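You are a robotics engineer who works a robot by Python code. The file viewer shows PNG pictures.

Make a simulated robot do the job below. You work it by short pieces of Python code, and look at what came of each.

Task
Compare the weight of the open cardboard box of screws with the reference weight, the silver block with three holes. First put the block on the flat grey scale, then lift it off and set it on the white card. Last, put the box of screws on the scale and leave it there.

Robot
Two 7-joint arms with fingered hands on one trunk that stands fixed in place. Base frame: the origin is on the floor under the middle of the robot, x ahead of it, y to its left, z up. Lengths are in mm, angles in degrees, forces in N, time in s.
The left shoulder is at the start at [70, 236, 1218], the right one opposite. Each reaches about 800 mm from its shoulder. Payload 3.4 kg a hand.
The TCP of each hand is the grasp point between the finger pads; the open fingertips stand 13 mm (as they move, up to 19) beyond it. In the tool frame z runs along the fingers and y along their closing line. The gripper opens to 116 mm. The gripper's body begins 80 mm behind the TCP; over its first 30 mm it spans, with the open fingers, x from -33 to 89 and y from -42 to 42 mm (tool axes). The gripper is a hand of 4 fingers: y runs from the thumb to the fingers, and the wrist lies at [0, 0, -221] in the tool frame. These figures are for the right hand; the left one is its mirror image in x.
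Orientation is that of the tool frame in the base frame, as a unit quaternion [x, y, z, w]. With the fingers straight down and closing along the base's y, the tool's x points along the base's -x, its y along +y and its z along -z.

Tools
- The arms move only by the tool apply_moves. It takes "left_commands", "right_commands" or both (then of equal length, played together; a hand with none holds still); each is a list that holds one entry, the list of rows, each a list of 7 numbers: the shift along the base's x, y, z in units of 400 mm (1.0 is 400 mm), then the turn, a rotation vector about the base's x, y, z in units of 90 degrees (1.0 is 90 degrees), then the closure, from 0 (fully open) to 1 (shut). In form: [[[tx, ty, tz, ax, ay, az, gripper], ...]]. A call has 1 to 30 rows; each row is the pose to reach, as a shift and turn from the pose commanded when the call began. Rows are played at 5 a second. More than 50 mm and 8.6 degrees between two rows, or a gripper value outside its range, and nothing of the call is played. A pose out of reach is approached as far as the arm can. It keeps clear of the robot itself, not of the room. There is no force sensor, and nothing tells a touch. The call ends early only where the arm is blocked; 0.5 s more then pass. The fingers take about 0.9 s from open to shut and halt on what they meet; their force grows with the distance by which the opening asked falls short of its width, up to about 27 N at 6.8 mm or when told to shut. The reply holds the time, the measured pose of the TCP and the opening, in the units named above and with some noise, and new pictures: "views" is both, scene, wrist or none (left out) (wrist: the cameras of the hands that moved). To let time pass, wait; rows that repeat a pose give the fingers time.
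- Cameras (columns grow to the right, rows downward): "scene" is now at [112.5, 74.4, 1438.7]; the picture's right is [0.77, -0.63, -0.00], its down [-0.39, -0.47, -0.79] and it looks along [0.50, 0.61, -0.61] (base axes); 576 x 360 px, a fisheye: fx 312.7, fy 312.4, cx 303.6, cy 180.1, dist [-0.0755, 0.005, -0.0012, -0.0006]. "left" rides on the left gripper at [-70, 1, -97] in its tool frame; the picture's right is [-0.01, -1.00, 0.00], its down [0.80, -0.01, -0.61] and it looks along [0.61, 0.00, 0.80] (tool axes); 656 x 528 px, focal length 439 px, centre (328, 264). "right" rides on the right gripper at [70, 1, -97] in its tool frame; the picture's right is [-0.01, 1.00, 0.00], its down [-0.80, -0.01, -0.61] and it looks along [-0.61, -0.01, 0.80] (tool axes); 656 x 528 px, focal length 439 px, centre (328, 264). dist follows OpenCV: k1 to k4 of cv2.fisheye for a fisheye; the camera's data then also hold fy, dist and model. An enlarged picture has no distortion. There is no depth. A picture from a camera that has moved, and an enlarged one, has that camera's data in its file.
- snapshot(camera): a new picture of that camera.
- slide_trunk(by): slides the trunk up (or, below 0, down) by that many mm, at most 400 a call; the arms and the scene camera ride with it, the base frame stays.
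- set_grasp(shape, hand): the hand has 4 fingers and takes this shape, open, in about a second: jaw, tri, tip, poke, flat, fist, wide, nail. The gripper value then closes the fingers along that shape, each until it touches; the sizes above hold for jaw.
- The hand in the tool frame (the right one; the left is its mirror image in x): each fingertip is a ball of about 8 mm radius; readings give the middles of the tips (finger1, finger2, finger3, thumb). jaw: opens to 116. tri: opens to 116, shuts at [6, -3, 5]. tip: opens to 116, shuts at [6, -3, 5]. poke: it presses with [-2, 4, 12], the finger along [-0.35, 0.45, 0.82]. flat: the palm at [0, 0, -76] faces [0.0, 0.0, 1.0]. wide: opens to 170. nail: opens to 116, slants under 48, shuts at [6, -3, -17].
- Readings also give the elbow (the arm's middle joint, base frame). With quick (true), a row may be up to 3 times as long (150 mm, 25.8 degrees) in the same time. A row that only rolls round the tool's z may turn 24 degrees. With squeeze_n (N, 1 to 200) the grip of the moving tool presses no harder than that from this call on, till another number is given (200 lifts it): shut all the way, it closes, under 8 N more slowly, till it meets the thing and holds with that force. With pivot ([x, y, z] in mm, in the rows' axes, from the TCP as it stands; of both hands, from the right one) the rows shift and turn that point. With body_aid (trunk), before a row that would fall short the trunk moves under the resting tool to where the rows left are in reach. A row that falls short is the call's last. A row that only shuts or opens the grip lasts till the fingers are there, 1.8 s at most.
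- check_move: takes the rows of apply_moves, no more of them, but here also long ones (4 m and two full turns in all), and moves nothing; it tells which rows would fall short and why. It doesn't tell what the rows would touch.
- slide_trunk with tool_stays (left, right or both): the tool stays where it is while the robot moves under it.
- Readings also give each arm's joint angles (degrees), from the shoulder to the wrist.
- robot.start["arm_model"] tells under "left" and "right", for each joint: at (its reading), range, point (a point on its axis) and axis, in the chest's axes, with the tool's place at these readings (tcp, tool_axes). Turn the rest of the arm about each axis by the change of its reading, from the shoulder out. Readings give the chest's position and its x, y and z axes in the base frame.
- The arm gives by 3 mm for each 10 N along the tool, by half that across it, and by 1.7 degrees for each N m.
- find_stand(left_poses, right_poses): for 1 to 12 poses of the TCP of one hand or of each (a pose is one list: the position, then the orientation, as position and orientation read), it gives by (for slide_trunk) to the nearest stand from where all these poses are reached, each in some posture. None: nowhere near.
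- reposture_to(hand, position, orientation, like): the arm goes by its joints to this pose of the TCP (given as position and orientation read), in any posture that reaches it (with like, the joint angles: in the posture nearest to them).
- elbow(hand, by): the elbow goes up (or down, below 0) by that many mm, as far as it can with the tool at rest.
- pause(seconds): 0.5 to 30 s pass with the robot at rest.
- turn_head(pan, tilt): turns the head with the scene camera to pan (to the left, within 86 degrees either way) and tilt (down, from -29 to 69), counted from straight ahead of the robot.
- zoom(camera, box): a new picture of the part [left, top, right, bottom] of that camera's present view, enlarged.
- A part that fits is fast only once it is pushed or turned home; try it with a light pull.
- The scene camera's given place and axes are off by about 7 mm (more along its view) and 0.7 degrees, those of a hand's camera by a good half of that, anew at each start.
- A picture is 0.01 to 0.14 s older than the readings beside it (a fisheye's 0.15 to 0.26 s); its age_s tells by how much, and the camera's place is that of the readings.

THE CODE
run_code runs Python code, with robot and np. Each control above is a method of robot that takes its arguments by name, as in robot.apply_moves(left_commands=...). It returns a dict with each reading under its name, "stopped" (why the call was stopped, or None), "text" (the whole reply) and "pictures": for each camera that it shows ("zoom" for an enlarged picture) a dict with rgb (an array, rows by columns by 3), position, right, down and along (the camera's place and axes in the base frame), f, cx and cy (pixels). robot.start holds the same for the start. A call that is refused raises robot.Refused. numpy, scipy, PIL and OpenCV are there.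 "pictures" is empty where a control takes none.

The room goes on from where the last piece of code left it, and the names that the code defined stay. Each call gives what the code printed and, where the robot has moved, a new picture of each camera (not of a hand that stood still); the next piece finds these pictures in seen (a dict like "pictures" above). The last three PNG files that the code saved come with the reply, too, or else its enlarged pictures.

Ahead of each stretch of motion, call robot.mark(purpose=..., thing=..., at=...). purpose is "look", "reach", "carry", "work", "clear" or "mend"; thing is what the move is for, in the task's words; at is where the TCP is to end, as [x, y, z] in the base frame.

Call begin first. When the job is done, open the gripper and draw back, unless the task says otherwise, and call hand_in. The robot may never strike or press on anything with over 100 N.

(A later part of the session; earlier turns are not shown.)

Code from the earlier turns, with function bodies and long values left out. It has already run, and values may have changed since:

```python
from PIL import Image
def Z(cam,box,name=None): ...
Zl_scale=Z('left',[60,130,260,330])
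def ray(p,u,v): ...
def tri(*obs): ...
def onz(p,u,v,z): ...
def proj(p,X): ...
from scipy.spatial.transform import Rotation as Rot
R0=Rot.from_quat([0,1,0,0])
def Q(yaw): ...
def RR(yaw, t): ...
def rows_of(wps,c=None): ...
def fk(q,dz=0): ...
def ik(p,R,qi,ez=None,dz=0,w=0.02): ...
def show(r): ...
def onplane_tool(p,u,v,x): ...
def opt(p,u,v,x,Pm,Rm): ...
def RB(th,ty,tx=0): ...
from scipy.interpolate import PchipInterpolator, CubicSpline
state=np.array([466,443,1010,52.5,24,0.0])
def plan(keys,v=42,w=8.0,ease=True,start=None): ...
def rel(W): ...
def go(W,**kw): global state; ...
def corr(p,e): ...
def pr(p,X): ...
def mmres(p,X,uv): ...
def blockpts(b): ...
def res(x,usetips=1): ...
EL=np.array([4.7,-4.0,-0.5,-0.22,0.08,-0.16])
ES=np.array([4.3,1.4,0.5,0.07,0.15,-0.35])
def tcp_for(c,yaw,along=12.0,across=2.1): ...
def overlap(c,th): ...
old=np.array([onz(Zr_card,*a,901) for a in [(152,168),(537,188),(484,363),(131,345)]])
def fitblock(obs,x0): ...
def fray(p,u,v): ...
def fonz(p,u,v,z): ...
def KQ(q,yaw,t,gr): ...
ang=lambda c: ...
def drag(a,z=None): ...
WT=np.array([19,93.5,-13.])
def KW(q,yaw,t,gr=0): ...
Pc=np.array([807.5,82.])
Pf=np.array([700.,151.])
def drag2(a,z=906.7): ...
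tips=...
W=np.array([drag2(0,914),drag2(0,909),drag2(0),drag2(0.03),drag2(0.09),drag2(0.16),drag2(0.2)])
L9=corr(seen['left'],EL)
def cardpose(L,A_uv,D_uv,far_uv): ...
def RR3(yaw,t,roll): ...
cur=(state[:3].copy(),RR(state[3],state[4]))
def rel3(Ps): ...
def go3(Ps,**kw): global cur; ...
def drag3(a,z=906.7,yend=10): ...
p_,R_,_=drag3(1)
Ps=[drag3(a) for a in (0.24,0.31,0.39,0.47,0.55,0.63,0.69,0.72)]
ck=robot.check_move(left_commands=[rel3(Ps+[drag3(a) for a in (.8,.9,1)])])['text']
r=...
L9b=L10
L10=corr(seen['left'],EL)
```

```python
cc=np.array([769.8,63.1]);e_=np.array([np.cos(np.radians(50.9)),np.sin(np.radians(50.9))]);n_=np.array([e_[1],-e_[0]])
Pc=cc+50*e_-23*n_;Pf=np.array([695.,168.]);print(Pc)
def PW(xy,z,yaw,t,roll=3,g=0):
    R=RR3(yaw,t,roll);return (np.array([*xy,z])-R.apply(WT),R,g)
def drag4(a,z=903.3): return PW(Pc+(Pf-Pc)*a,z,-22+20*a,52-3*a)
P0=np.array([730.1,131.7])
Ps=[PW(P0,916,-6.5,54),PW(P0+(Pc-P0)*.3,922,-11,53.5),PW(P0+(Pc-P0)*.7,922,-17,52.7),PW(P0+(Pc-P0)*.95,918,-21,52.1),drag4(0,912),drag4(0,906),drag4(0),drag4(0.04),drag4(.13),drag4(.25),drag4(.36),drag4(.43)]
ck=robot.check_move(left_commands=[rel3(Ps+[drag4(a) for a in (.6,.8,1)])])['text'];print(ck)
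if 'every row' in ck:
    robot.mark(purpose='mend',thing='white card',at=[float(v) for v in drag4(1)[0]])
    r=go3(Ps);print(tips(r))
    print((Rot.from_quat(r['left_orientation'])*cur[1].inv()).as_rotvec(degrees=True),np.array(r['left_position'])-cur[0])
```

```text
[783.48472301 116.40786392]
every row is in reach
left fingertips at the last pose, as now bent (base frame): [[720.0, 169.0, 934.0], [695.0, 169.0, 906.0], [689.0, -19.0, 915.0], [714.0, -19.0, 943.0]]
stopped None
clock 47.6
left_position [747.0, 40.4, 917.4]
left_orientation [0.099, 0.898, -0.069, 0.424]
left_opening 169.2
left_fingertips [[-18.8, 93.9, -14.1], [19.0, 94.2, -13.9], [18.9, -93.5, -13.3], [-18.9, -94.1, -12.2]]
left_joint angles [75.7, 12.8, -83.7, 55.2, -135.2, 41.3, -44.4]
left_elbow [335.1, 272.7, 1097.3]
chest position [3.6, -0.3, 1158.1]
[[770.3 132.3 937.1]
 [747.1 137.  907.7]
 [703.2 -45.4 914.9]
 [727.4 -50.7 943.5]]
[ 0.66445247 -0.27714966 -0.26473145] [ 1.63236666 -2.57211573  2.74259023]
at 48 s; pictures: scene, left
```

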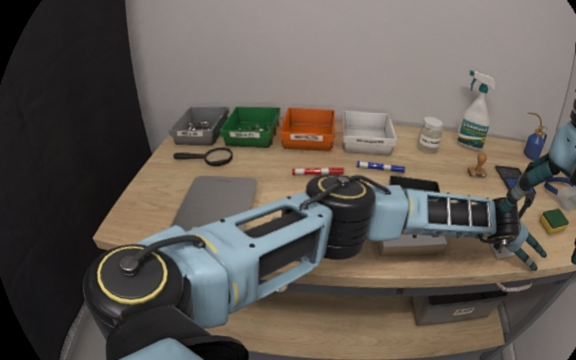

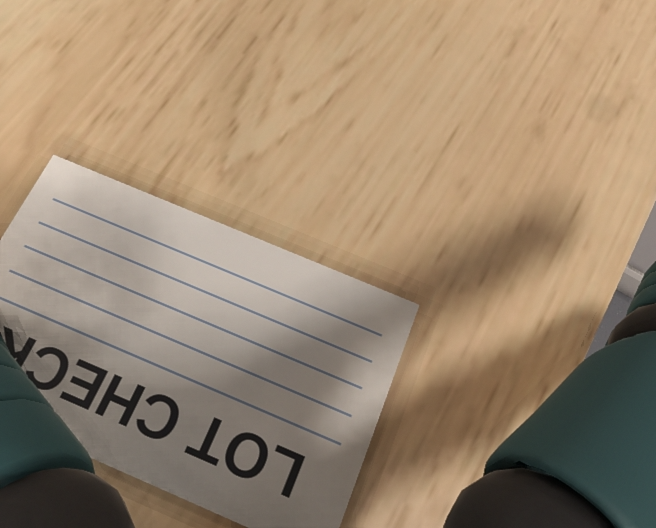

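```python
def cardCD(L,C_uv,D_uv):
    C=onz(L,*C_uv,901)[:2];D=onz(L,*D_uv,901)[:2];e=(C-D)/np.linalg.norm(C-D);n=np.array([e[1],-e[0]])
    return ((C+D)/2-37.8*n).round(1),round(np.degrees(np.arctan2(e[1],e[0])),1),round(np.linalg.norm(C-D),1),e,n
L11=corr(seen['left'],EL)
cc,an,ln,e_,n_=cardCD(L11,(54,155),(419,305));print(cc,an,ln)
tp=tips(r)[1][:2];print('tip on card e,n',(tp-cc)@e_,(tp-cc)@n_)
```

```text
[733.7  83.9] 54.5 126.5
tip on card e,n 50.997839116913504 -19.959719572313784
at 48 s; pictures: none, as the robot has not moved
```

```python
Pa=Pc+(Pf-Pc)*0.43;Pb=np.array([695.,183.])
def drag5(a,z=904.2): return PW(Pa+(Pb-Pa)*a,z,-13.4+4*a,50.7+2*a)
Ps=[drag5(a) for a in (.08,.24,.44,.64,.82,.94,1)]
ck=robot.check_move(left_commands=[rel3(Ps)])['text'];print(ck)
if 'every row' in ck:
    robot.mark(purpose='mend',thing='white card',at=[float(v) for v in drag5(1)[0]])
    r=go3(Ps,views='wrist');print(tips(r))
```

```text
every row is in reach
left fingertips at the last pose, as now bent (base frame): [[718.0, 181.0, 937.0], [695.0, 184.0, 906.0], [665.0, -2.0, 916.0], [688.0, -4.0, 946.0]]
stopped None
clock 49.5
left_position [702.0, 86.9, 919.0]
left_orientation [0.064, 0.894, -0.059, 0.439]
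left_opening 169.2
left_fingertips [[-18.8, 93.9, -14.1], [19.0, 97.8, -17.1], [18.9, -93.5, -13.3], [-18.9, -94.1, -12.2]]
left_joint angles [72.7, 27.8, -83.4, 79.0, -146.9, 48.6, -29.3]
left_elbow [316.8, 338.7, 1088.6]
chest position [3.7, 0.3, 1158.1]
[[718.  180.5 937.8]
 [693.4 187.2 909.5]
 [664.6  -1.8 916.7]
 [688.3  -5.  946. ]]
at 49 s; pictures: scene, left
```

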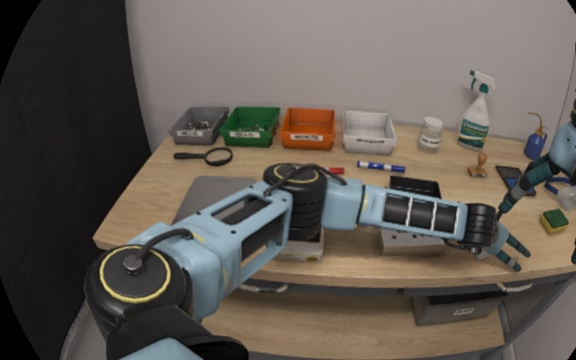

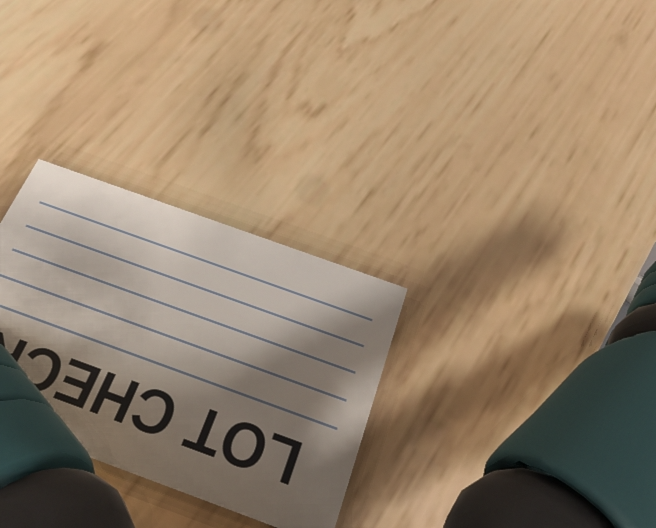

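```python
L12=corr(seen['left'],EL)
cc,an,ln,e_,n_=cardCD(L12,(38.5,159),(407,289));print(cc,an,ln)
A_=cc-63.2*e_-37.8*n_;print('A',A_)
# quasi-static push at the near edge, 11 mm from A; friction carried by the four corners
def simpush(c,an,d,dist,arm=-52):
    c=np.array(c,float);th=np.radians(an);cor=np.array([[63,38],[63,-38],[-63,38],[-63,-38.]])
    for i in range(int(dist)):
        e=np.array([np.cos(th),np.sin(th)]);n=np.array([e[1],-e[0]]);rp=arm*e-37.8*n;rs=[a*e+b*n for a,b in cor]
        ws=np.linspace(-.02,.02,401);pw=[]
        for w in ws:
            v=d-w*np.array([-rp[1],rp[0]]);pw.append(sum(np.linalg.norm(v+w*np.array([-q[1],q[0]])) for q in rs))
        w=ws[int(np.argmin(pw))];c+=d-w*np.array([-rp[1],rp[0]]);th+=w
    return c.round(1),round(np.degrees(th),1)
for dd in (-20,-30,-40,-50):
    d=np.array([np.cos(np.radians(dd)),np.sin(np.radians(dd))])
    print(dd,[simpush(cc,an,d,L) for L in (40,50,60)])
```

```text
[689.8 129.9] 61.6 126.4
A [626.49654034  92.27352002]
-20 [(array([716.8, 132. ]), np.float64(78.7)), (array([722.9, 131.9]), np.float64(82.8)), (array([728.8, 131.6]), np.float64(86.9))]
-30 [(array([714. , 125.5]), np.float64(78.4)), (array([719.5, 123.8]), np.float64(82.5)), (array([724.7, 121.8]), np.float64(86.5))]
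-40 [(array([710.4, 119.4]), np.float64(77.9)), (array([714.8, 116.3]), np.float64(82.0)), (array([719., 113.]), np.float64(86.2))]
-50 [(array([705.3, 114.6]), np.float64(78.0)), (array([708.6, 110.2]), np.float64(82.1)), (array([711.7, 105.5]), np.float64(86.1))]
at 49 s; pictures: none, as the robot has not moved
```

```python
Ps0=A_+13*e_-15*n_;d=np.array([np.cos(np.radians(-38)),np.sin(np.radians(-38))]);print(Ps0)
def push(L,z=905.4): return PW(Ps0+d*L,z,-20,56)
mv=lambda a,z:PW(Pb+(Ps0-Pb)*a,z,-9.4-10.6*a,52.7+3.3*a)
Ps=[mv(0,915),mv(.12,925),mv(.42,928),mv(.75,926),mv(.95,919),push(0,911),push(2,906),push(8),push(19),push(32),push(45),push(57),push(66),push(70)]
ck=robot.check_move(left_commands=[rel3(Ps)])['text'];print(ck)
if 'every row' in ck:
    robot.mark(purpose='mend',thing='white card',at=[float(v) for v in push(70)[0]])
    r=go3(Ps,views='wrist');print(tips(r))
```

```text
[619.48161627 110.8420644 ]
every row is in reach
left fingertips at the last pose, as now bent (base frame): [[695.0, 62.0, 939.0], [674.0, 72.0, 909.0], [612.0, -109.0, 917.0], [632.0, -114.0, 948.0]]
stopped None
clock 52.9
left_position [662.3, -25.9, 922.2]
left_orientation [0.141, 0.872, -0.101, 0.458]
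left_opening 168.7
left_fingertips [[-18.8, 93.9, -14.1], [19.5, 92.5, -12.4], [18.9, -93.5, -13.3], [-18.9, -94.1, -12.2]]
left_joint angles [71.3, 18.3, -85.2, 80.9, -153.9, 48.3, -26.0]
left_elbow [324.1, 296.6, 1076.6]
chest position [3.2, 1.8, 1159.2]
[[ 693.4   63.8  941.2]
 [ 673.5   67.8  908.7]
 [ 610.2 -106.8  918.4]
 [ 631.3 -113.5  949.1]]
at 53 s; pictures: scene, left
```

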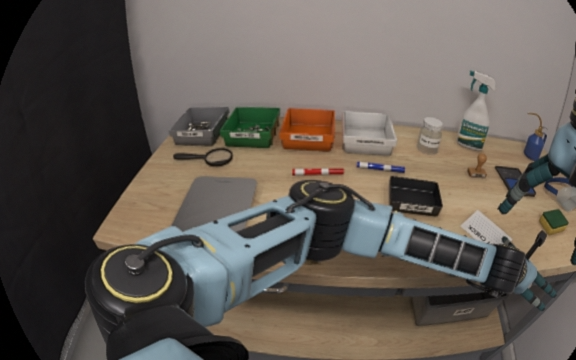

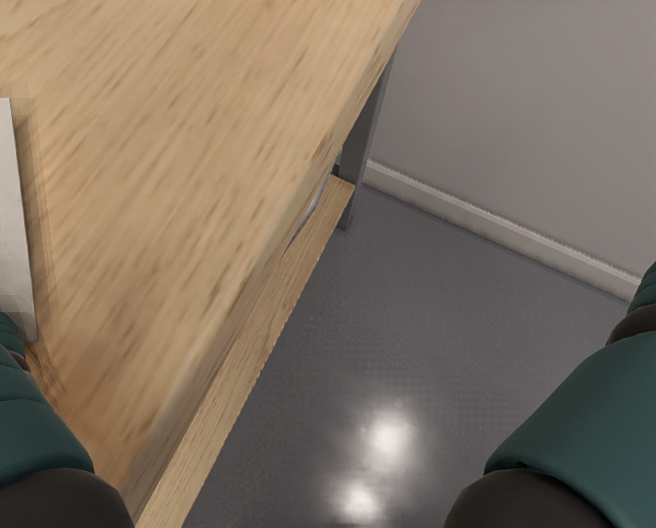

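```python
Zs13=Z('scene',[440,185,530,275]);Zr13=Z('right',[320,220,500,364])
L13=corr(seen['left'],EL);print(onz(L13,9,97,901),onz(L13,38,340,901),old)
```

```text
[756.5  51.4 901. ] [667.7  54.1 901. ] [[682.6  50.  901. ]
 [691.7 176.8 901. ]
 [767.4 171.3 901. ]
 [757.8  44.5 901. ]]
at 53 s; pictures: 131_zoom.png, 132_zoom.png
```

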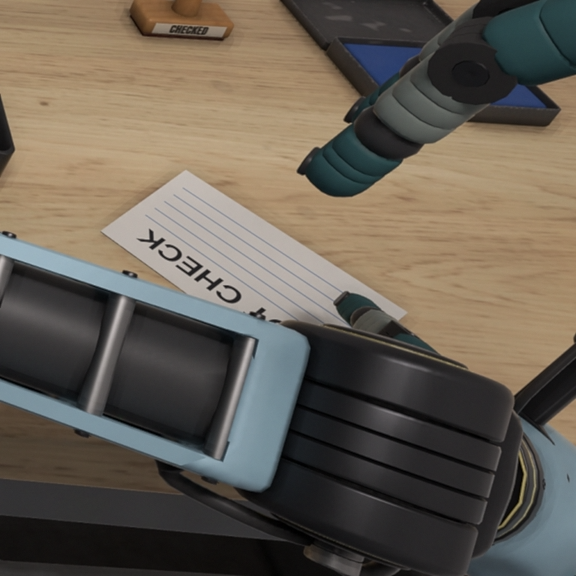

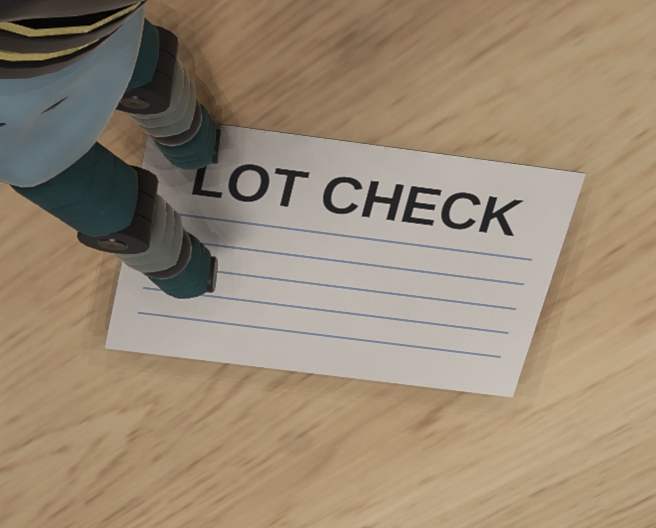

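```python
E3,C3,D3=[onz(Zr13,*a,901) for a in [(585,173),(513,397),(105,348)]];print(E3,C3,D3,(E3+D3)/2,np.degrees(np.arctan2(*(C3-D3)[1::-1])),'edge pt',onz(Zr13,222,124,901),onz(Zr13,143,158,901))
S13=corr(Zs13,ES);E4,C4,D4=[onz(S13,*a,901) for a in [(102,232),(186,170),(408,313)]];print(E4,C4,D4,(E4+D4)/2,np.degrees(np.arctan2(*(C4-D4)[1::-1])))
Zl13=Z('left',[0,240,160,400])
```

```text
[687.1 178.1 901. ] [778.1 173.2 901. ] [755.5  41.7 901. ] [721.3 109.9 901. ] 80.24823632118016 edge pt [668.9  72.9 901. ] [680.7  51.1 901. ]
[686.1 183.7 901. ] [779.4 176.1 901. ] [758.2  48.1 901. ] [722.15 115.9  901.  ] 80.59575762967154
at 53 s; pictures: 133_zoom.png
```

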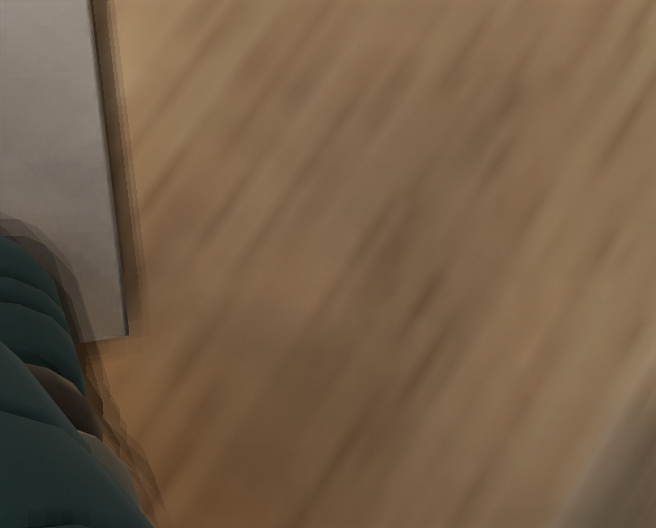

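```python
from scipy.spatial.transform import RotationSpline
def plan3(keys,v=42,w=8.0,start=None):
    # keys: x y z yaw lean roll closure
    K=np.array([start]+[list(k) for k in keys],float);Rf=lambda a:RR3(a[3],a[4],a[5])
    dist=lambda a,b:max(np.linalg.norm(b[:3]-a[:3])/v,np.degrees((Rf(b)*Rf(a).inv()).magnitude())/w,1e-6)
    sK=np.r_[0,np.cumsum([dist(a,b) for a,b in zip(K[:-1],K[1:])])];f=PchipInterpolator(sK,K)
    ss=np.linspace(0,sK[-1],400);X=f(ss);L=np.r_[0,np.cumsum([dist(a,b) for a,b in zip(X[:-1],X[1:])])]
    n=int(np.ceil(L[-1]))
    while True:
        i=np.arange(n);wt=np.minimum(1,np.minimum((i+1)/2.6,(n-i)/3.0))
        if wt.sum()>=L[-1]: break
        n+=1
    out=f(np.interp(np.cumsum(wt)/wt.sum()*L[-1],L,ss));out[-1]=K[-1]
    return [(o[:3].copy(),Rf(o),float(np.clip(o[6],0,1))) for o in out]
bc=np.array([545.4,233.9]);th=-39.6;T=21
gp=tcp_for(bc,th,8+5*np.sin(np.radians(T)),0);print(gp)
p0=cur[0]
lift=[(p0+[0,0,5],cur[1],0),(p0+[0,0,11],cur[1],0)]
Ps=lift+plan3([(662,0,945,-21,56,2,.15),(655,90,957,-26,53,0,.45),(615,175,978,-33,39,0,.53),(*gp,978,th,T,0,.53)],start=(*(p0+[0,0,11]),-20,56,3,0))
rt=np.array([[455,88,1163],[493,88,1163],[455,-44,1163],[493,-44,1163.]])
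q=np.array(r['left_joint angles'])
def segd(a,b,p): t=np.clip((p-a)@(b-a)/((b-a)@(b-a)),0,1);return np.linalg.norm(a+t*(b-a)-p)
for p,R,g_ in Ps:
    q,e,pts=ik(p,R,q,None,dz=-60,w=0.02)
    low=min((p+R.apply([19,y,5]))[2] for y in(-50,50))
    print(p.round(0),'wrist',pts[5].round(0),'gap',round(min(min(segd(pts[3],pts[5],t_),segd(pts[5],p,t_)) for t_ in rt)),'tips',round(low),q.round(0))
print(robot.check_move(left_commands=[rel3(Ps)])['text'])
```

```text
[537.8552578  240.14155356]
[663. -27. 924.] wrist [ 493.   42. 1047.] gap 110 tips 903 [  72.   18.  -85.   80. -153.   48.  -27.]
[663. -27. 930.] wrist [ 493.   42. 1053.] gap 105 tips 909 [  72.   19.  -85.   81. -152.   48.  -27.]
[663. -14. 938.] wrist [ 492.   55. 1062.] gap 98 tips 918 [  73.   21.  -85.   83. -151.   48.  -28.]
[661.  14. 948.] wrist [ 492.   85. 1072.] gap 91 tips 928 [  74.   27.  -85.   88. -148.   47.  -32.]
[659.  53. 953.] wrist [ 494.  127. 1080.] gap 92 tips 934 [  76.   34.  -85.   92. -141.   45.  -38.]
[655.  92. 957.] wrist [ 496.  170. 1091.] gap 109 tips 939 [  78.   41.  -86.   94. -132.   42.  -48.]
[643. 128. 967.] wrist [ 498.  208. 1114.] gap 130 tips 950 [  80.   47.  -85.   96. -118.   44.  -61.]
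[624. 162. 977.] wrist [ 499.  239. 1141.] gap 149 tips 960 [  83.   51.  -84.   96. -106.   50.  -73.]
[600. 193. 978.] wrist [ 496.  265. 1159.] gap 169 tips 963 [ 85.  55. -83.  97. -97.  58. -82.]
[571. 219. 978.] wrist [ 488.  282. 1173.] gap 182 tips 965 [ 86.  58. -83.  99. -93.  66. -87.]
[549. 234. 978.] wrist [ 481.  289. 1181.] gap 189 tips 966 [ 88.  60. -83. 100. -91.  72. -89.]
[538. 240. 978.] wrist [ 477.  291. 1185.] gap 192 tips 967 [ 88.  61. -83. 101. -90.  74. -90.]
every row is in reach
left fingertips at the last pose, as now bent (base frame): [[609.0, 304.0, 999.0], [580.0, 325.0, 984.0], [462.0, 182.0, 985.0], [489.0, 159.0, 998.0]]
at 53 s; pictures: scene
```

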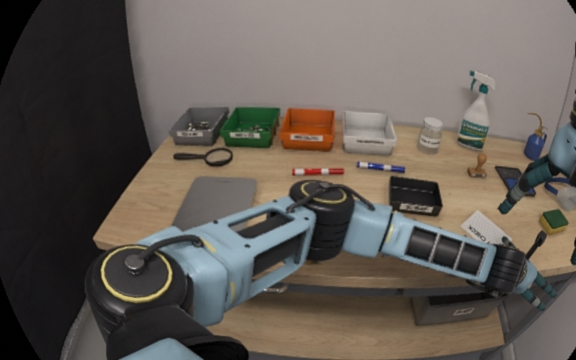

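```python
robot.mark(purpose='reach',thing='silver block',at=[float(gp[0]),float(gp[1]),920])
r=go3(Ps);print(tips(r))
Zr14=Z('right',[320,220,500,364])
```

```text
stopped None
clock 55.9
left_position [539.0, 240.7, 982.0]
left_orientation [0.333, 0.925, -0.062, 0.172]
left_opening 79.8
left_fingertips [[-19.2, 48.6, 5.5], [18.9, 48.3, 4.9], [18.8, -48.1, 4.7], [-18.6, -48.0, 5.1]]
left_joint angles [91.6, 62.0, -86.4, 102.0, -88.6, 73.6, -89.5]
left_elbow [224.9, 464.9, 1161.5]
chest position [3.9, 1.9, 1157.8]
[[585.3 265.5 983.8]
 [557.6 288.  970.6]
 [496.1 213.7 970.9]
 [523.2 191.5 983.9]]
at 56 s; pictures: scene, left, 137_zoom.png
```

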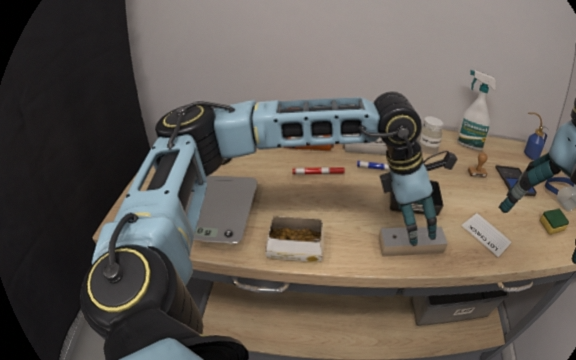

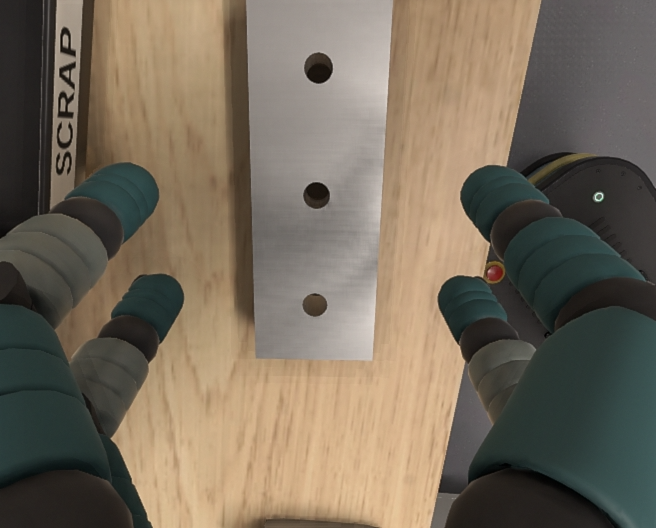

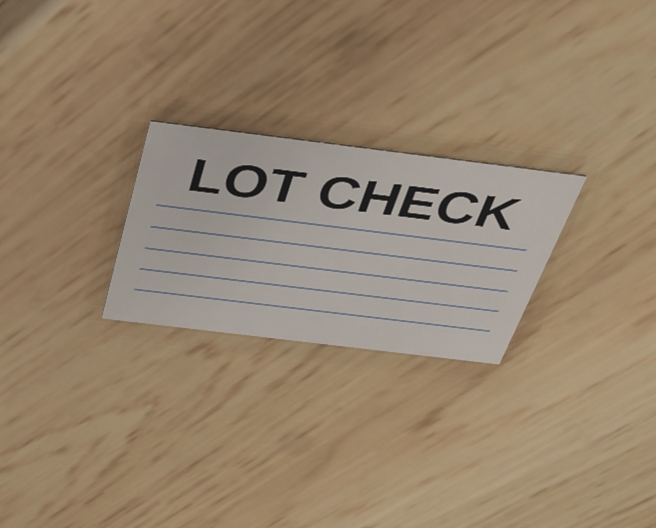

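```python
c14=np.array([onz(Zr14,*a,901) for a in [(150,121),(586,176),(500,364),(102,319)]]);print(c14,c14.mean(0),ang(c14),'old',old.mean(0),ang(old))
L14=corr(seen['left'],EL)
obs=[(L14,'BL',(256,358.5),1),(L14,'FL',(373,361),1),(L14,'h1',(315,305),1),(L14,'h2',(316.5,195.5),1),(L14,'h3',(318.5,67.5),1)]
for z in (929,930,931): print(z,[onz(p,*uv,z) for p,k,uv,w in obs])
h=[onz(p,*uv,930) for p,k,uv,w in obs];print(np.degrees(np.arctan2(*(h[4]-h[2])[1::-1])),np.linalg.norm(h[4]-h[2]))
Zs14=Z('scene',[450,195,530,275])
r14=r
r_=robot.check_move(left_commands=[[[0,0,0,0,0,0,0.53]]]);print(r_['text'],tips(r))
```

```text
[[668.3  53.7 901. ]
 [688.9 180.  901. ]
 [764.2 167.9 901. ]
 [743.8  41.5 901. ]] [716.3   110.775 901.   ] 80.78419677085768 old [724.875 110.65  901.   ] 85.78274651459449
929 [array([507.3, 298.7, 929. ]), array([475.2, 261. , 929. ]), array([510.3, 263.9, 929. ]), array([544.2, 235.2, 929. ]), array([578.2, 206.4, 929. ])]
930 [array([507.6, 298.2, 930. ]), array([475.7, 260.7, 930. ]), array([510.6, 263.6, 930. ]), array([544.3, 235.1, 930. ]), array([578.1, 206.5, 930. ])]
931 [array([507.9, 297.7, 931. ]), array([476.2, 260.5, 931. ]), array([510.9, 263.3, 931. ]), array([544.4, 235. , 931. ]), array([577.9, 206.5, 931. ])]
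-40.228747286535246 88.41187703018188
every row is in reach
left fingertips at the last pose, as now bent (base frame): [[584.0, 264.0, 982.0], [557.0, 287.0, 968.0], [496.0, 213.0, 968.0], [523.0, 190.0, 982.0]] [[585.3 265.5 983.8]
 [557.6 288.  970.6]
 [496.1 213.7 970.9]
 [523.2 191.5 983.9]]
at 56 s; pictures: scene, 139_zoom.png
```

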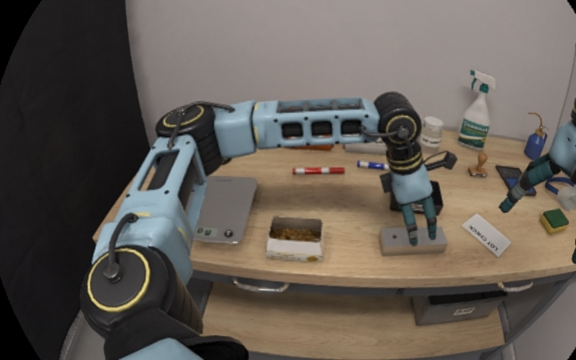

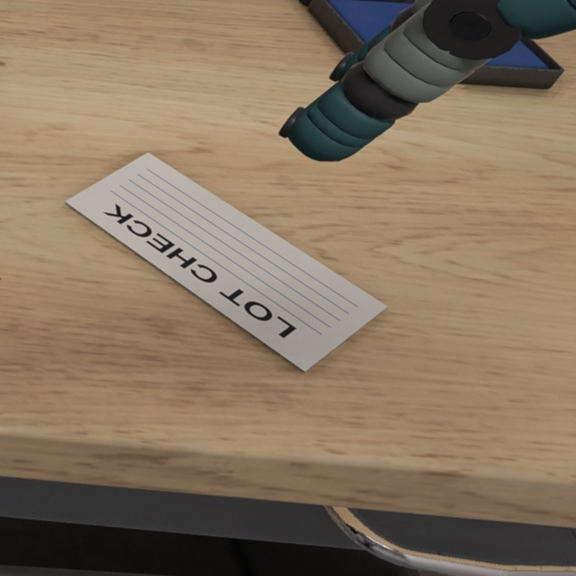

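```python
cur=(np.array([538.0,239.4,979.7]),cur[1])
bc=np.array([544.3,235.1]);th=-40.1
gp=tcp_for(bc,th,9.8,0)-[0.7,0.7]
Ps=plan3([(*gp,950,th,T,0,.56),(*gp,919.3,th,T,0,.60)],v=25,start=(*cur[0],-39.6,T,0,.53))
card_c=np.array([716.5,114.8]);cp=tcp_for(card_c,-31,9.8,0)
ck=robot.check_move(left_commands=[rel3(Ps+[(np.array([*gp,960]),RR3(th,T,0),1),(np.array([*cp,955]),RR3(-31,T,0),1),(np.array([*cp,920]),RR3(-31,T,0),1)])])['text'];print(ck)
if 'every row' in ck:
    r=go3(Ps,views='wrist');print(tips(r))
    Zs15=Z('scene',[375,195,455,275])
```

```text
every row is in reach
left fingertips at the last pose, as now bent (base frame): [[750.0, 151.0, 922.0], [720.0, 169.0, 908.0], [671.0, 87.0, 908.0], [701.0, 69.0, 922.0]]
stopped None
clock 57.3
left_position [536.8, 241.2, 921.6]
left_orientation [0.338, 0.923, -0.062, 0.171]
left_opening 68.4
left_fingertips [[-19.0, 42.8, 5.2], [19.1, 42.3, 5.3], [19.0, -42.3, 4.6], [-18.3, -42.6, 5.7]]
left_joint angles [85.0, 62.1, -88.9, 102.1, -93.1, 66.2, -90.1]
left_elbow [223.2, 466.2, 1143.5]
chest position [4.0, 1.6, 1157.5]
[[579.4 261.2 923.6]
 [551.9 283.8 909.9]
 [497.2 219.3 910.5]
 [523.9 196.3 922.8]]
at 57 s; pictures: scene, left, 144_zoom.png
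```

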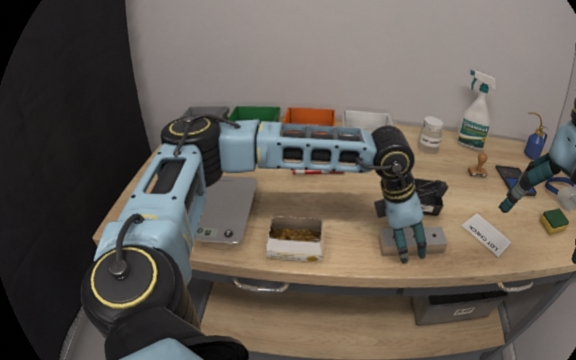

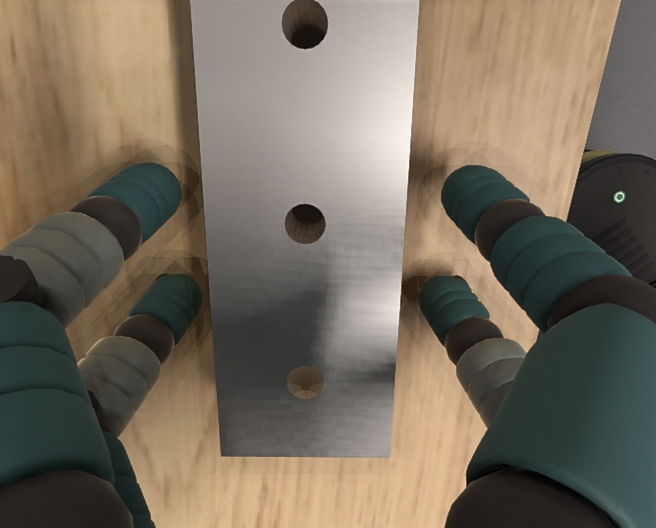

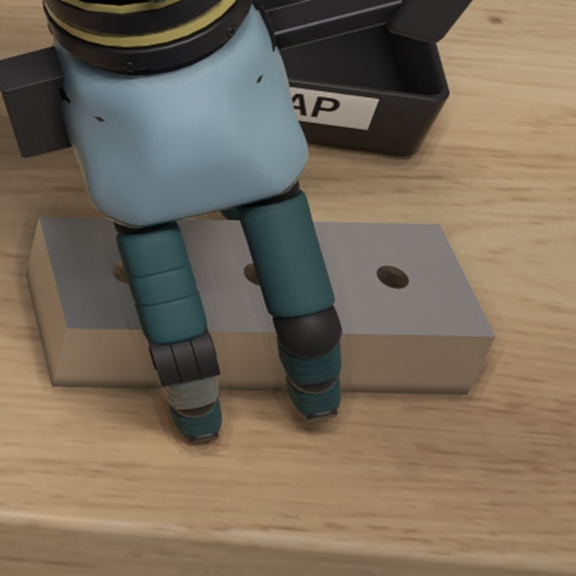

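```python
p0=cur[0]-[0,0,1.2];Rg=cur[1]
r=go3([(p0,Rg,0.66),(p0,Rg,1.0)],views='wrist');La=r['pictures']['left'];print(tips(r));zg=r['left_position'][2]
robot.mark(purpose='carry',thing='silver block',at=[float(cp[0]),float(cp[1]),921])
r=go3([(p0+[0,0,5],Rg,1),(p0+[0,0,16],Rg,1),(p0+[3,-2,28],Rg,1),(p0+[6,-4,34],Rg,1)],views='wrist');Lb=r['pictures']['left'];print(tips(r))
Image.fromarray(np.hstack([La['rgb'],Lb['rgb']])).save('lift.png')
```

```text
stopped None
clock 59.0
left_position [536.4, 241.5, 920.7]
left_orientation [0.337, 0.924, -0.061, 0.168]
left_opening 45.2
left_fingertips [[-18.3, 29.8, 4.2], [19.4, 30.6, 3.9], [19.3, -29.1, 3.7], [-19.2, -28.5, 4.3]]
left_joint angles [85.0, 61.9, -89.0, 101.8, -93.0, 66.4, -90.2]
left_elbow [223.2, 466.2, 1143.5]
chest position [3.7, 1.6, 1157.4]
[[569.8 252.3 923.2]
 [543.3 275.7 910.2]
 [504.8 230.  910.4]
 [533.  207.1 923.4]]
stopped None
clock 60.9
left_position [542.8, 238.4, 952.7]
left_orientation [0.337, 0.924, -0.064, 0.168]
left_opening 44.8
left_fingertips [[-18.3, 29.8, 4.2], [19.4, 30.6, 3.9], [19.3, -29.1, 3.7], [-19.2, -28.5, 4.3]]
left_joint angles [89.5, 60.8, -88.8, 100.9, -90.1, 69.9, -90.1]
left_elbow [228.0, 460.2, 1158.6]
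chest position [3.8, 1.8, 1158.5]
[[576.2 249.2 955.1]
 [549.7 272.6 942. ]
 [511.2 226.9 942.6]
 [539.3 204.1 955.6]]
at 61 s; pictures: scene, left, lift.png
```

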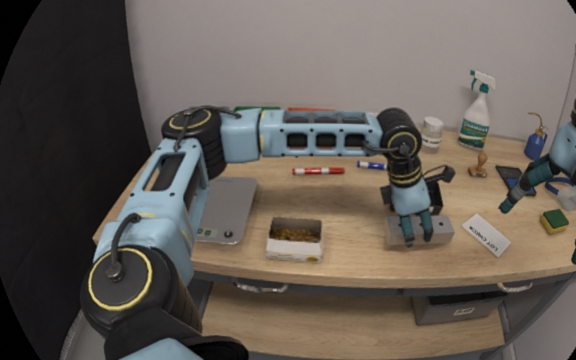

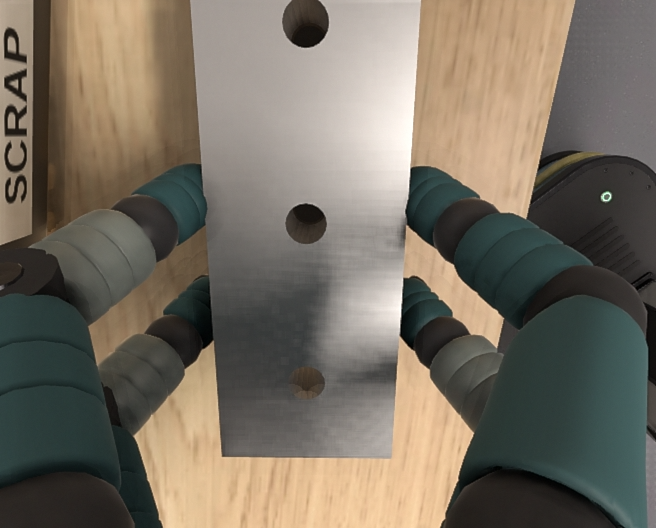

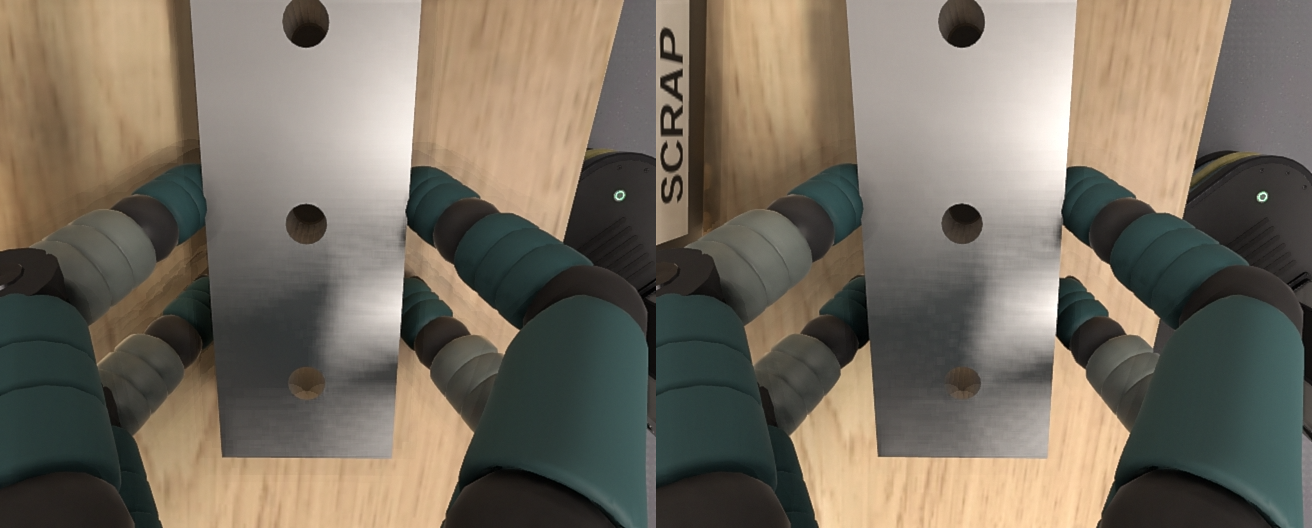

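```python
Ps=plan3([(630,178,958,-35,T,0,1),(cp[0]-6,cp[1]+4,950,-31.3,T,0,1),(*cp,932,-31,T,0,1)],v=34,start=(*cur[0],th,T,0,1))
ck=robot.check_move(left_commands=[rel3(Ps+[(np.array([*cp,919]),RR3(-31,T,0),1)])])['text'];print(len(Ps),ck)
if 'every row' in ck:
    r=go3(Ps,views='wrist');print(tips(r))
    Zr16=Z('right',[320,220,500,364]);Zs16=Z('scene',[445,190,535,280])
```

```text
9 every row is in reach
left fingertips at the last pose, as now bent (base frame): [[741.0, 136.0, 922.0], [711.0, 155.0, 908.0], [680.0, 104.0, 908.0], [710.0, 85.0, 922.0]]
stopped None
clock 64.0
left_position [707.5, 121.1, 933.4]
left_orientation [0.262, 0.948, -0.05, 0.173]
left_opening 44.7
left_fingertips [[-18.3, 29.8, 4.2], [19.6, 30.2, 4.4], [19.3, -29.1, 3.7], [-19.2, -28.5, 4.3]]
left_joint angles [87.6, 8.6, -86.9, 30.6, -90.1, 68.6, -99.7]
left_elbow [343.6, 247.0, 1148.1]
chest position [5.2, 1.2, 1159.4]
[[738.8 137.1 935.8]
 [708.6 155.6 922.2]
 [678.2 104.7 923.2]
 [709.6  86.7 936.3]]
at 64 s; pictures: scene, left, 151_zoom.png, 152_zoom.png
```

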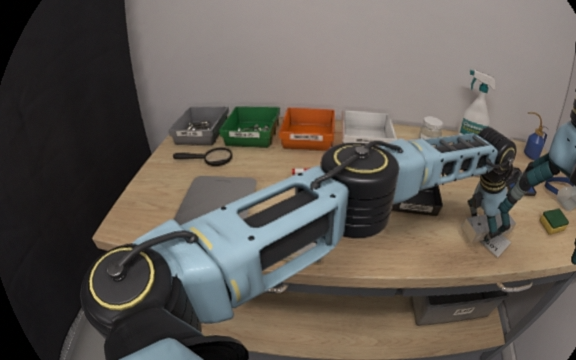

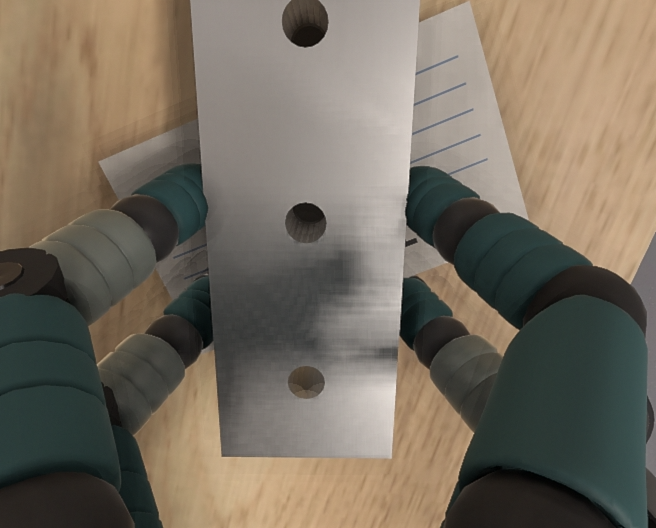

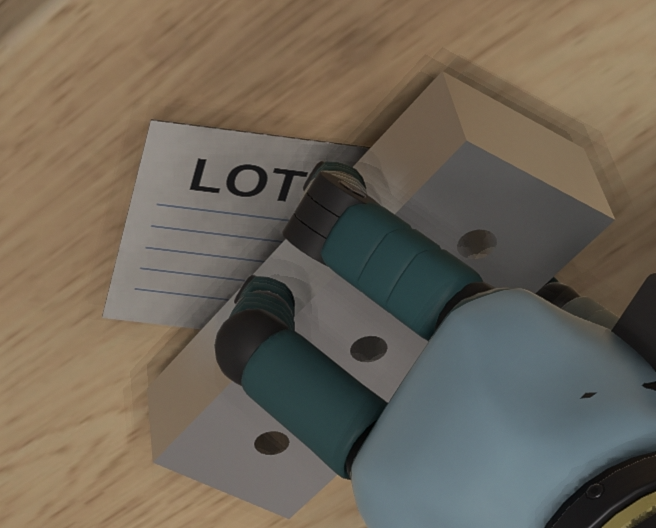

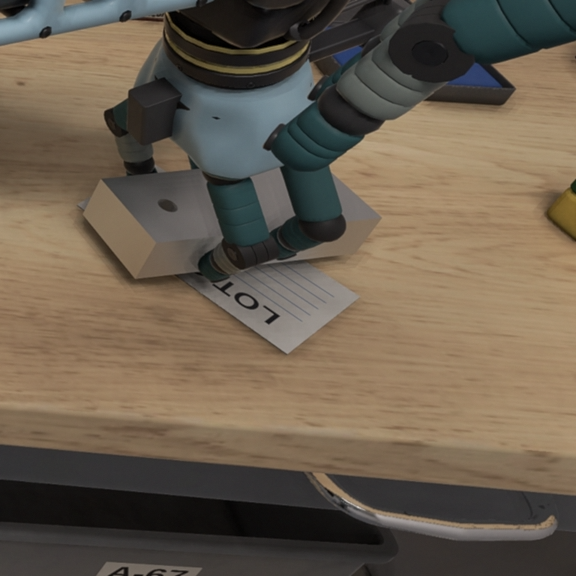

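```python
L16=corr(seen['left'],EL)
cc,an,ln,e_,n_=cardCD(L16,(99,161),(470,1));hb=onz(L16,306,223,942.3);print(cc,an,ln,hb)
dxy=np.clip(cc-hb[:2],-3,3);print(dxy)
Rp=cur[1];pp=cur[0].copy();pp[:2]+=dxy
Ps=[(np.array([*pp[:2],z]),Rp,1) for z in (927,923,920.5,919.6)]
ck=robot.check_move(left_commands=[rel3(Ps)])['text'];print(ck)
if 'every row' in ck:
    r=go3(Ps,views='wrist');print(tips(r))
    Zs17=Z('scene',[445,190,535,280])
```

```text
[718.1 112.4] 81.3 125.9 [719.5 115.5 942.3]
[-1.4 -3. ]
every row is in reach
left fingertips at the last pose, as now bent (base frame): [[739.0, 133.0, 923.0], [709.0, 151.0, 909.0], [679.0, 101.0, 909.0], [709.0, 82.0, 922.0]]
stopped None
clock 65.2
left_position [706.4, 116.2, 922.9]
left_orientation [0.264, 0.947, -0.048, 0.175]
left_opening 45.1
left_fingertips [[-18.3, 29.8, 4.2], [19.6, 30.2, 4.4], [19.3, -29.1, 3.7], [-19.2, -28.5, 4.3]]
left_joint angles [86.5, 7.7, -87.3, 30.0, -90.5, 67.3, -99.5]
left_elbow [342.6, 245.3, 1141.9]
chest position [2.9, 1.0, 1158.4]
[[737.7 132.1 925.6]
 [707.7 150.7 911.8]
 [677.1  99.9 912.5]
 [708.3  81.7 925.7]]
at 65 s; pictures: scene, left, 156_zoom.png
```

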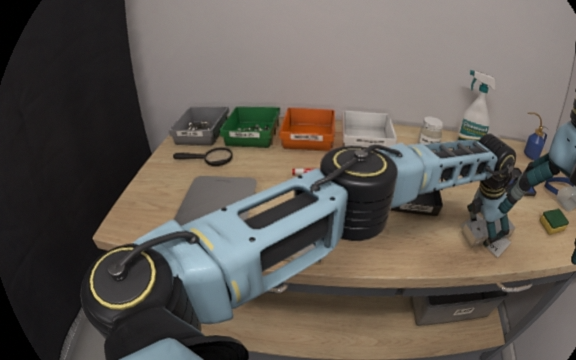

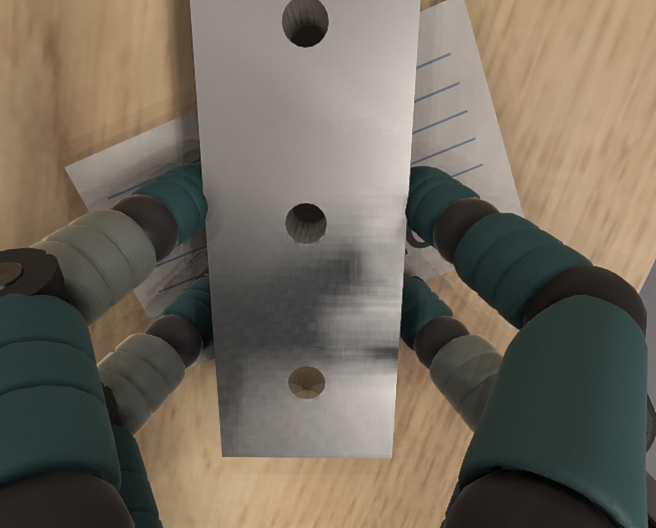

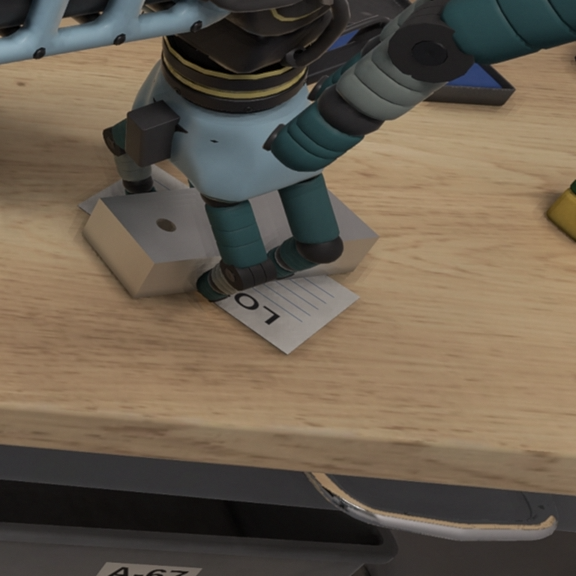

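```python
bx=np.array([360.,389.5]);p0=cur[0].copy()
robot.mark(purpose='clear',thing='silver block',at=[float(p0[0]),float(p0[1]),975])
P1=[(p0,Rp,0.58)]
P2_=plan3([(p0[0]-1,p0[1],945,-31,T,0,.55),(p0[0]-20,p0[1]+12,978,-31.5,20,0,.53)],v=30,start=(*p0,-31,T,0,.58))
P3=plan3([(p0[0]-1,p0[1],945,-31,T,0,.55),(p0[0]-25,p0[1]+18,982,-32,19,0,.53),(520,270,1005,-39,9,0,.47),(375,380,1008,-44,0.5,0,.43),(*bx,1000,-44.5,0,0,.43)],v=42,start=(*p0,-31,T,0,.58))
sp=np.array([287.,596.])
tail=[(np.array([*bx,917]),RR3(-44.5,0,0),.43),(np.array([*bx,970]),RR3(-44.5,0,0),1),(np.array([*(bx+sp)/2,975]),RR3(-44,0,0),1),(np.array([*sp,965]),RR3(-43,0,0),1),(np.array([*sp,935]),RR3(-43,0,0),1),(np.array([*sp,1030]),RR3(-43,0,0),.4)]
ck=robot.check_move(left_commands=[rel3(P3+tail)])['text'];print(len(P3),ck)
if 'every row' in ck:
    r=go3(P1,views='none')
    robot.mark(purpose='reach',thing='box of screws',at=[360,389.5,918])
    r=go3(P3);print(tips(r))
    Zr18=Z('right',[320,220,500,364])
```

```text
14 every row is in reach
left fingertips at the last pose, as now bent (base frame): [[322.0, 605.0, 1026.0], [294.0, 631.0, 1026.0], [254.0, 588.0, 1026.0], [282.0, 562.0, 1026.0]]
stopped None
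clock 66.8
left_position [706.9, 115.1, 921.6]
left_orientation [0.264, 0.947, -0.048, 0.175]
left_opening 72.7
left_fingertips [[-18.9, 43.8, 4.4], [19.0, 51.2, 4.4], [19.0, -44.3, 5.3], [-18.7, -43.6, 3.4]]
left_joint angles [86.4, 7.3, -87.3, 29.4, -90.5, 67.2, -99.7]
left_elbow [342.2, 241.4, 1140.0]
chest position [3.0, 0.6, 1158.3]
stopped None
clock 70.9
left_position [359.4, 389.2, 997.4]
left_orientation [0.378, 0.926, 0.001, 0.001]
left_opening 96.9
left_fingertips [[-19.2, 56.8, 5.7], [19.1, 56.2, 4.5], [19.3, -56.4, 4.9], [-19.0, -56.7, 4.9]]
left_joint angles [97.7, 93.0, -85.0, 122.4, -83.7, 100.7, -104.5]
left_elbow [85.0, 510.2, 1161.5]
chest position [3.3, 1.9, 1157.0]
[[412.9 416.3 991.9]
 [385.1 442.7 993. ]
 [306.2 362.4 992.3]
 [333.3 335.4 992.4]]
at 71 s; pictures: scene, left, 161_zoom.png
```

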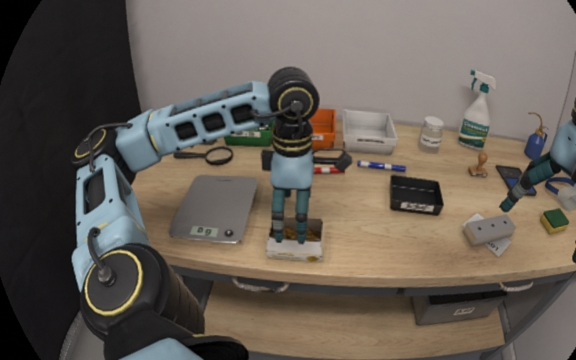

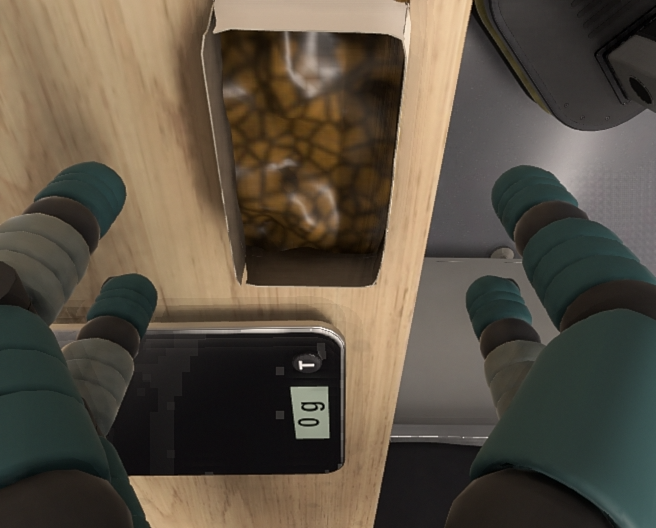

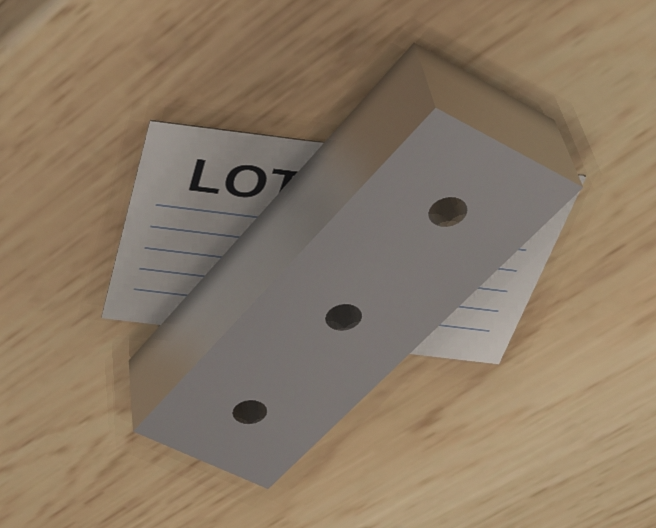

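```python
print('block centre',onz(Zr18,343,317,931),'card',c14.mean(0))
L18=corr(seen['left'],EL)
rim=np.array([onz(L18,*a,953.3) for a in [(244,284),(211,31),(404,36),(376,285)]]);print(rim,rim.mean(0))
print(np.degrees(np.arctan2(*((rim[1]+rim[2])-(rim[0]+rim[3]))[1::-1])))
print('T',onz(L18,307,364,920),'first',onz(corr(Zl_scale,EL),447,253,920))
print('disp',[onz(L18,*a,917.5) for a in [(291,387),(329,387),(329,439),(295,440)]])
Zs18=Z('scene',[250,190,340,280]);Zl18=Z('left',[150,0,470,300])
print(cur[0],r['left_position'])
```

```text
block centre [716.3 107.6 931. ] card [716.3   110.775 901.   ]
[[344.2 442.4 953.3]
 [411.3 375.9 953.3]
 [372.2 336.9 953.3]
 [305.8 402.9 953.3]] [358.375 389.525 953.3  ]
-44.784603347392924
T [263.  489.4 920. ] first [262.2 491.2 920. ]
disp [array([252.1, 515.2, 917.5]), array([235.3, 497.5, 917.5]), array([191.3, 539.5, 917.5]), array([207.4, 558.4, 917.5])]
[ 360.   389.5 1000. ] [359.4, 389.2, 997.4]
at 71 s; pictures: 163_zoom.png, 164_zoom.png
```

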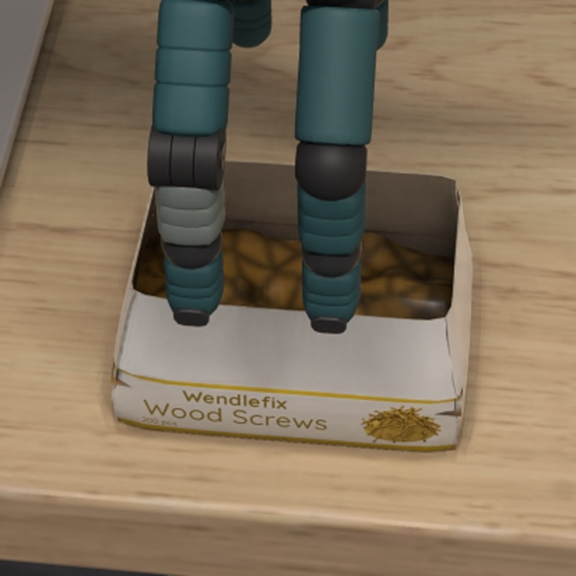

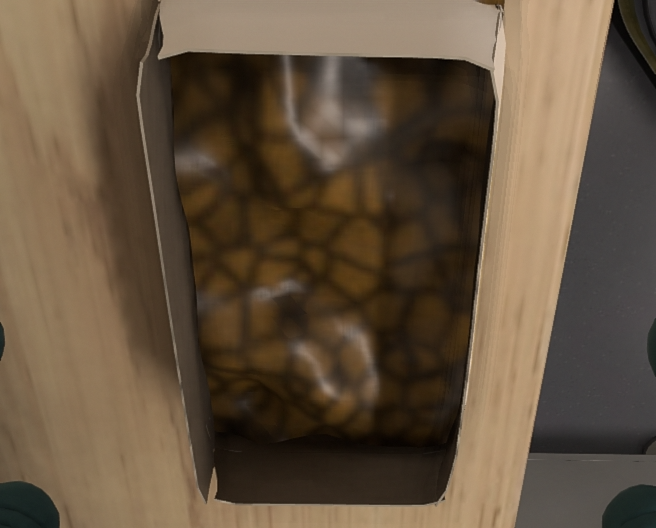

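```python
print(robot.check_move(left_commands=[[[0,0,0,0,0,0,0.43]]])['text'])
cur=(np.array([359.5,389.2,997.6]),cur[1])
bx=np.array([359.,389.3])
Ps=plan3([(*bx,955,-44.7,0,0,.45),(*bx,917.2,-44.7,0,0,.49)],v=30,start=(*cur[0],-44.5,0,0,.43))
r=go3(Ps,views='none');print(tips(r))
if abs(r['left_position'][2]-917.8)<2.2 and not r['stopped']:
    r=go3([(cur[0],cur[1],1.0)],views='wrist');print(tips(r));Lbox=r['pictures']['left']
    Zs19=Z('scene',[250,190,340,280])
```

```text
every row is in reach
left fingertips at the last pose, as now bent (base frame): [[414.0, 417.0, 995.0], [387.0, 444.0, 995.0], [307.0, 362.0, 995.0], [335.0, 337.0, 995.0]]
stopped None
clock 72.3
left_position [359.2, 390.2, 918.1]
left_orientation [0.382, 0.924, 0.001, 0.0]
left_opening 86.8
left_fingertips [[-18.6, 50.8, 5.6], [19.0, 51.6, 4.9], [19.1, -50.3, 4.7], [-18.9, -50.7, 5.3]]
left_joint angles [88.4, 94.2, -91.5, 123.4, -91.7, 87.4, -105.6]
left_elbow [79.3, 510.1, 1158.1]
chest position [3.2, 1.9, 1157.0]
[[408.2 413.  912.6]
 [382.2 440.2 913.3]
 [310.2 368.1 913.3]
 [336.8 341.  912.7]]
stopped None
clock 73.7
left_position [358.8, 389.8, 918.0]
left_orientation [0.382, 0.924, 0.002, 0.0]
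left_opening 64.0
left_fingertips [[-19.0, 42.7, 3.7], [19.4, 42.4, 5.4], [19.1, -40.0, 5.2], [-19.3, -40.3, 3.8]]
left_joint angles [88.4, 94.2, -91.5, 123.6, -91.8, 87.3, -105.5]
left_elbow [77.3, 510.3, 1155.6]
chest position [3.0, 1.7, 1157.0]
[[402.4 406.6 914.4]
 [375.  433.5 912.8]
 [317.  375.  912.7]
 [344.  347.7 914. ]]
at 74 s; pictures: scene, left, 168_zoom.png
```

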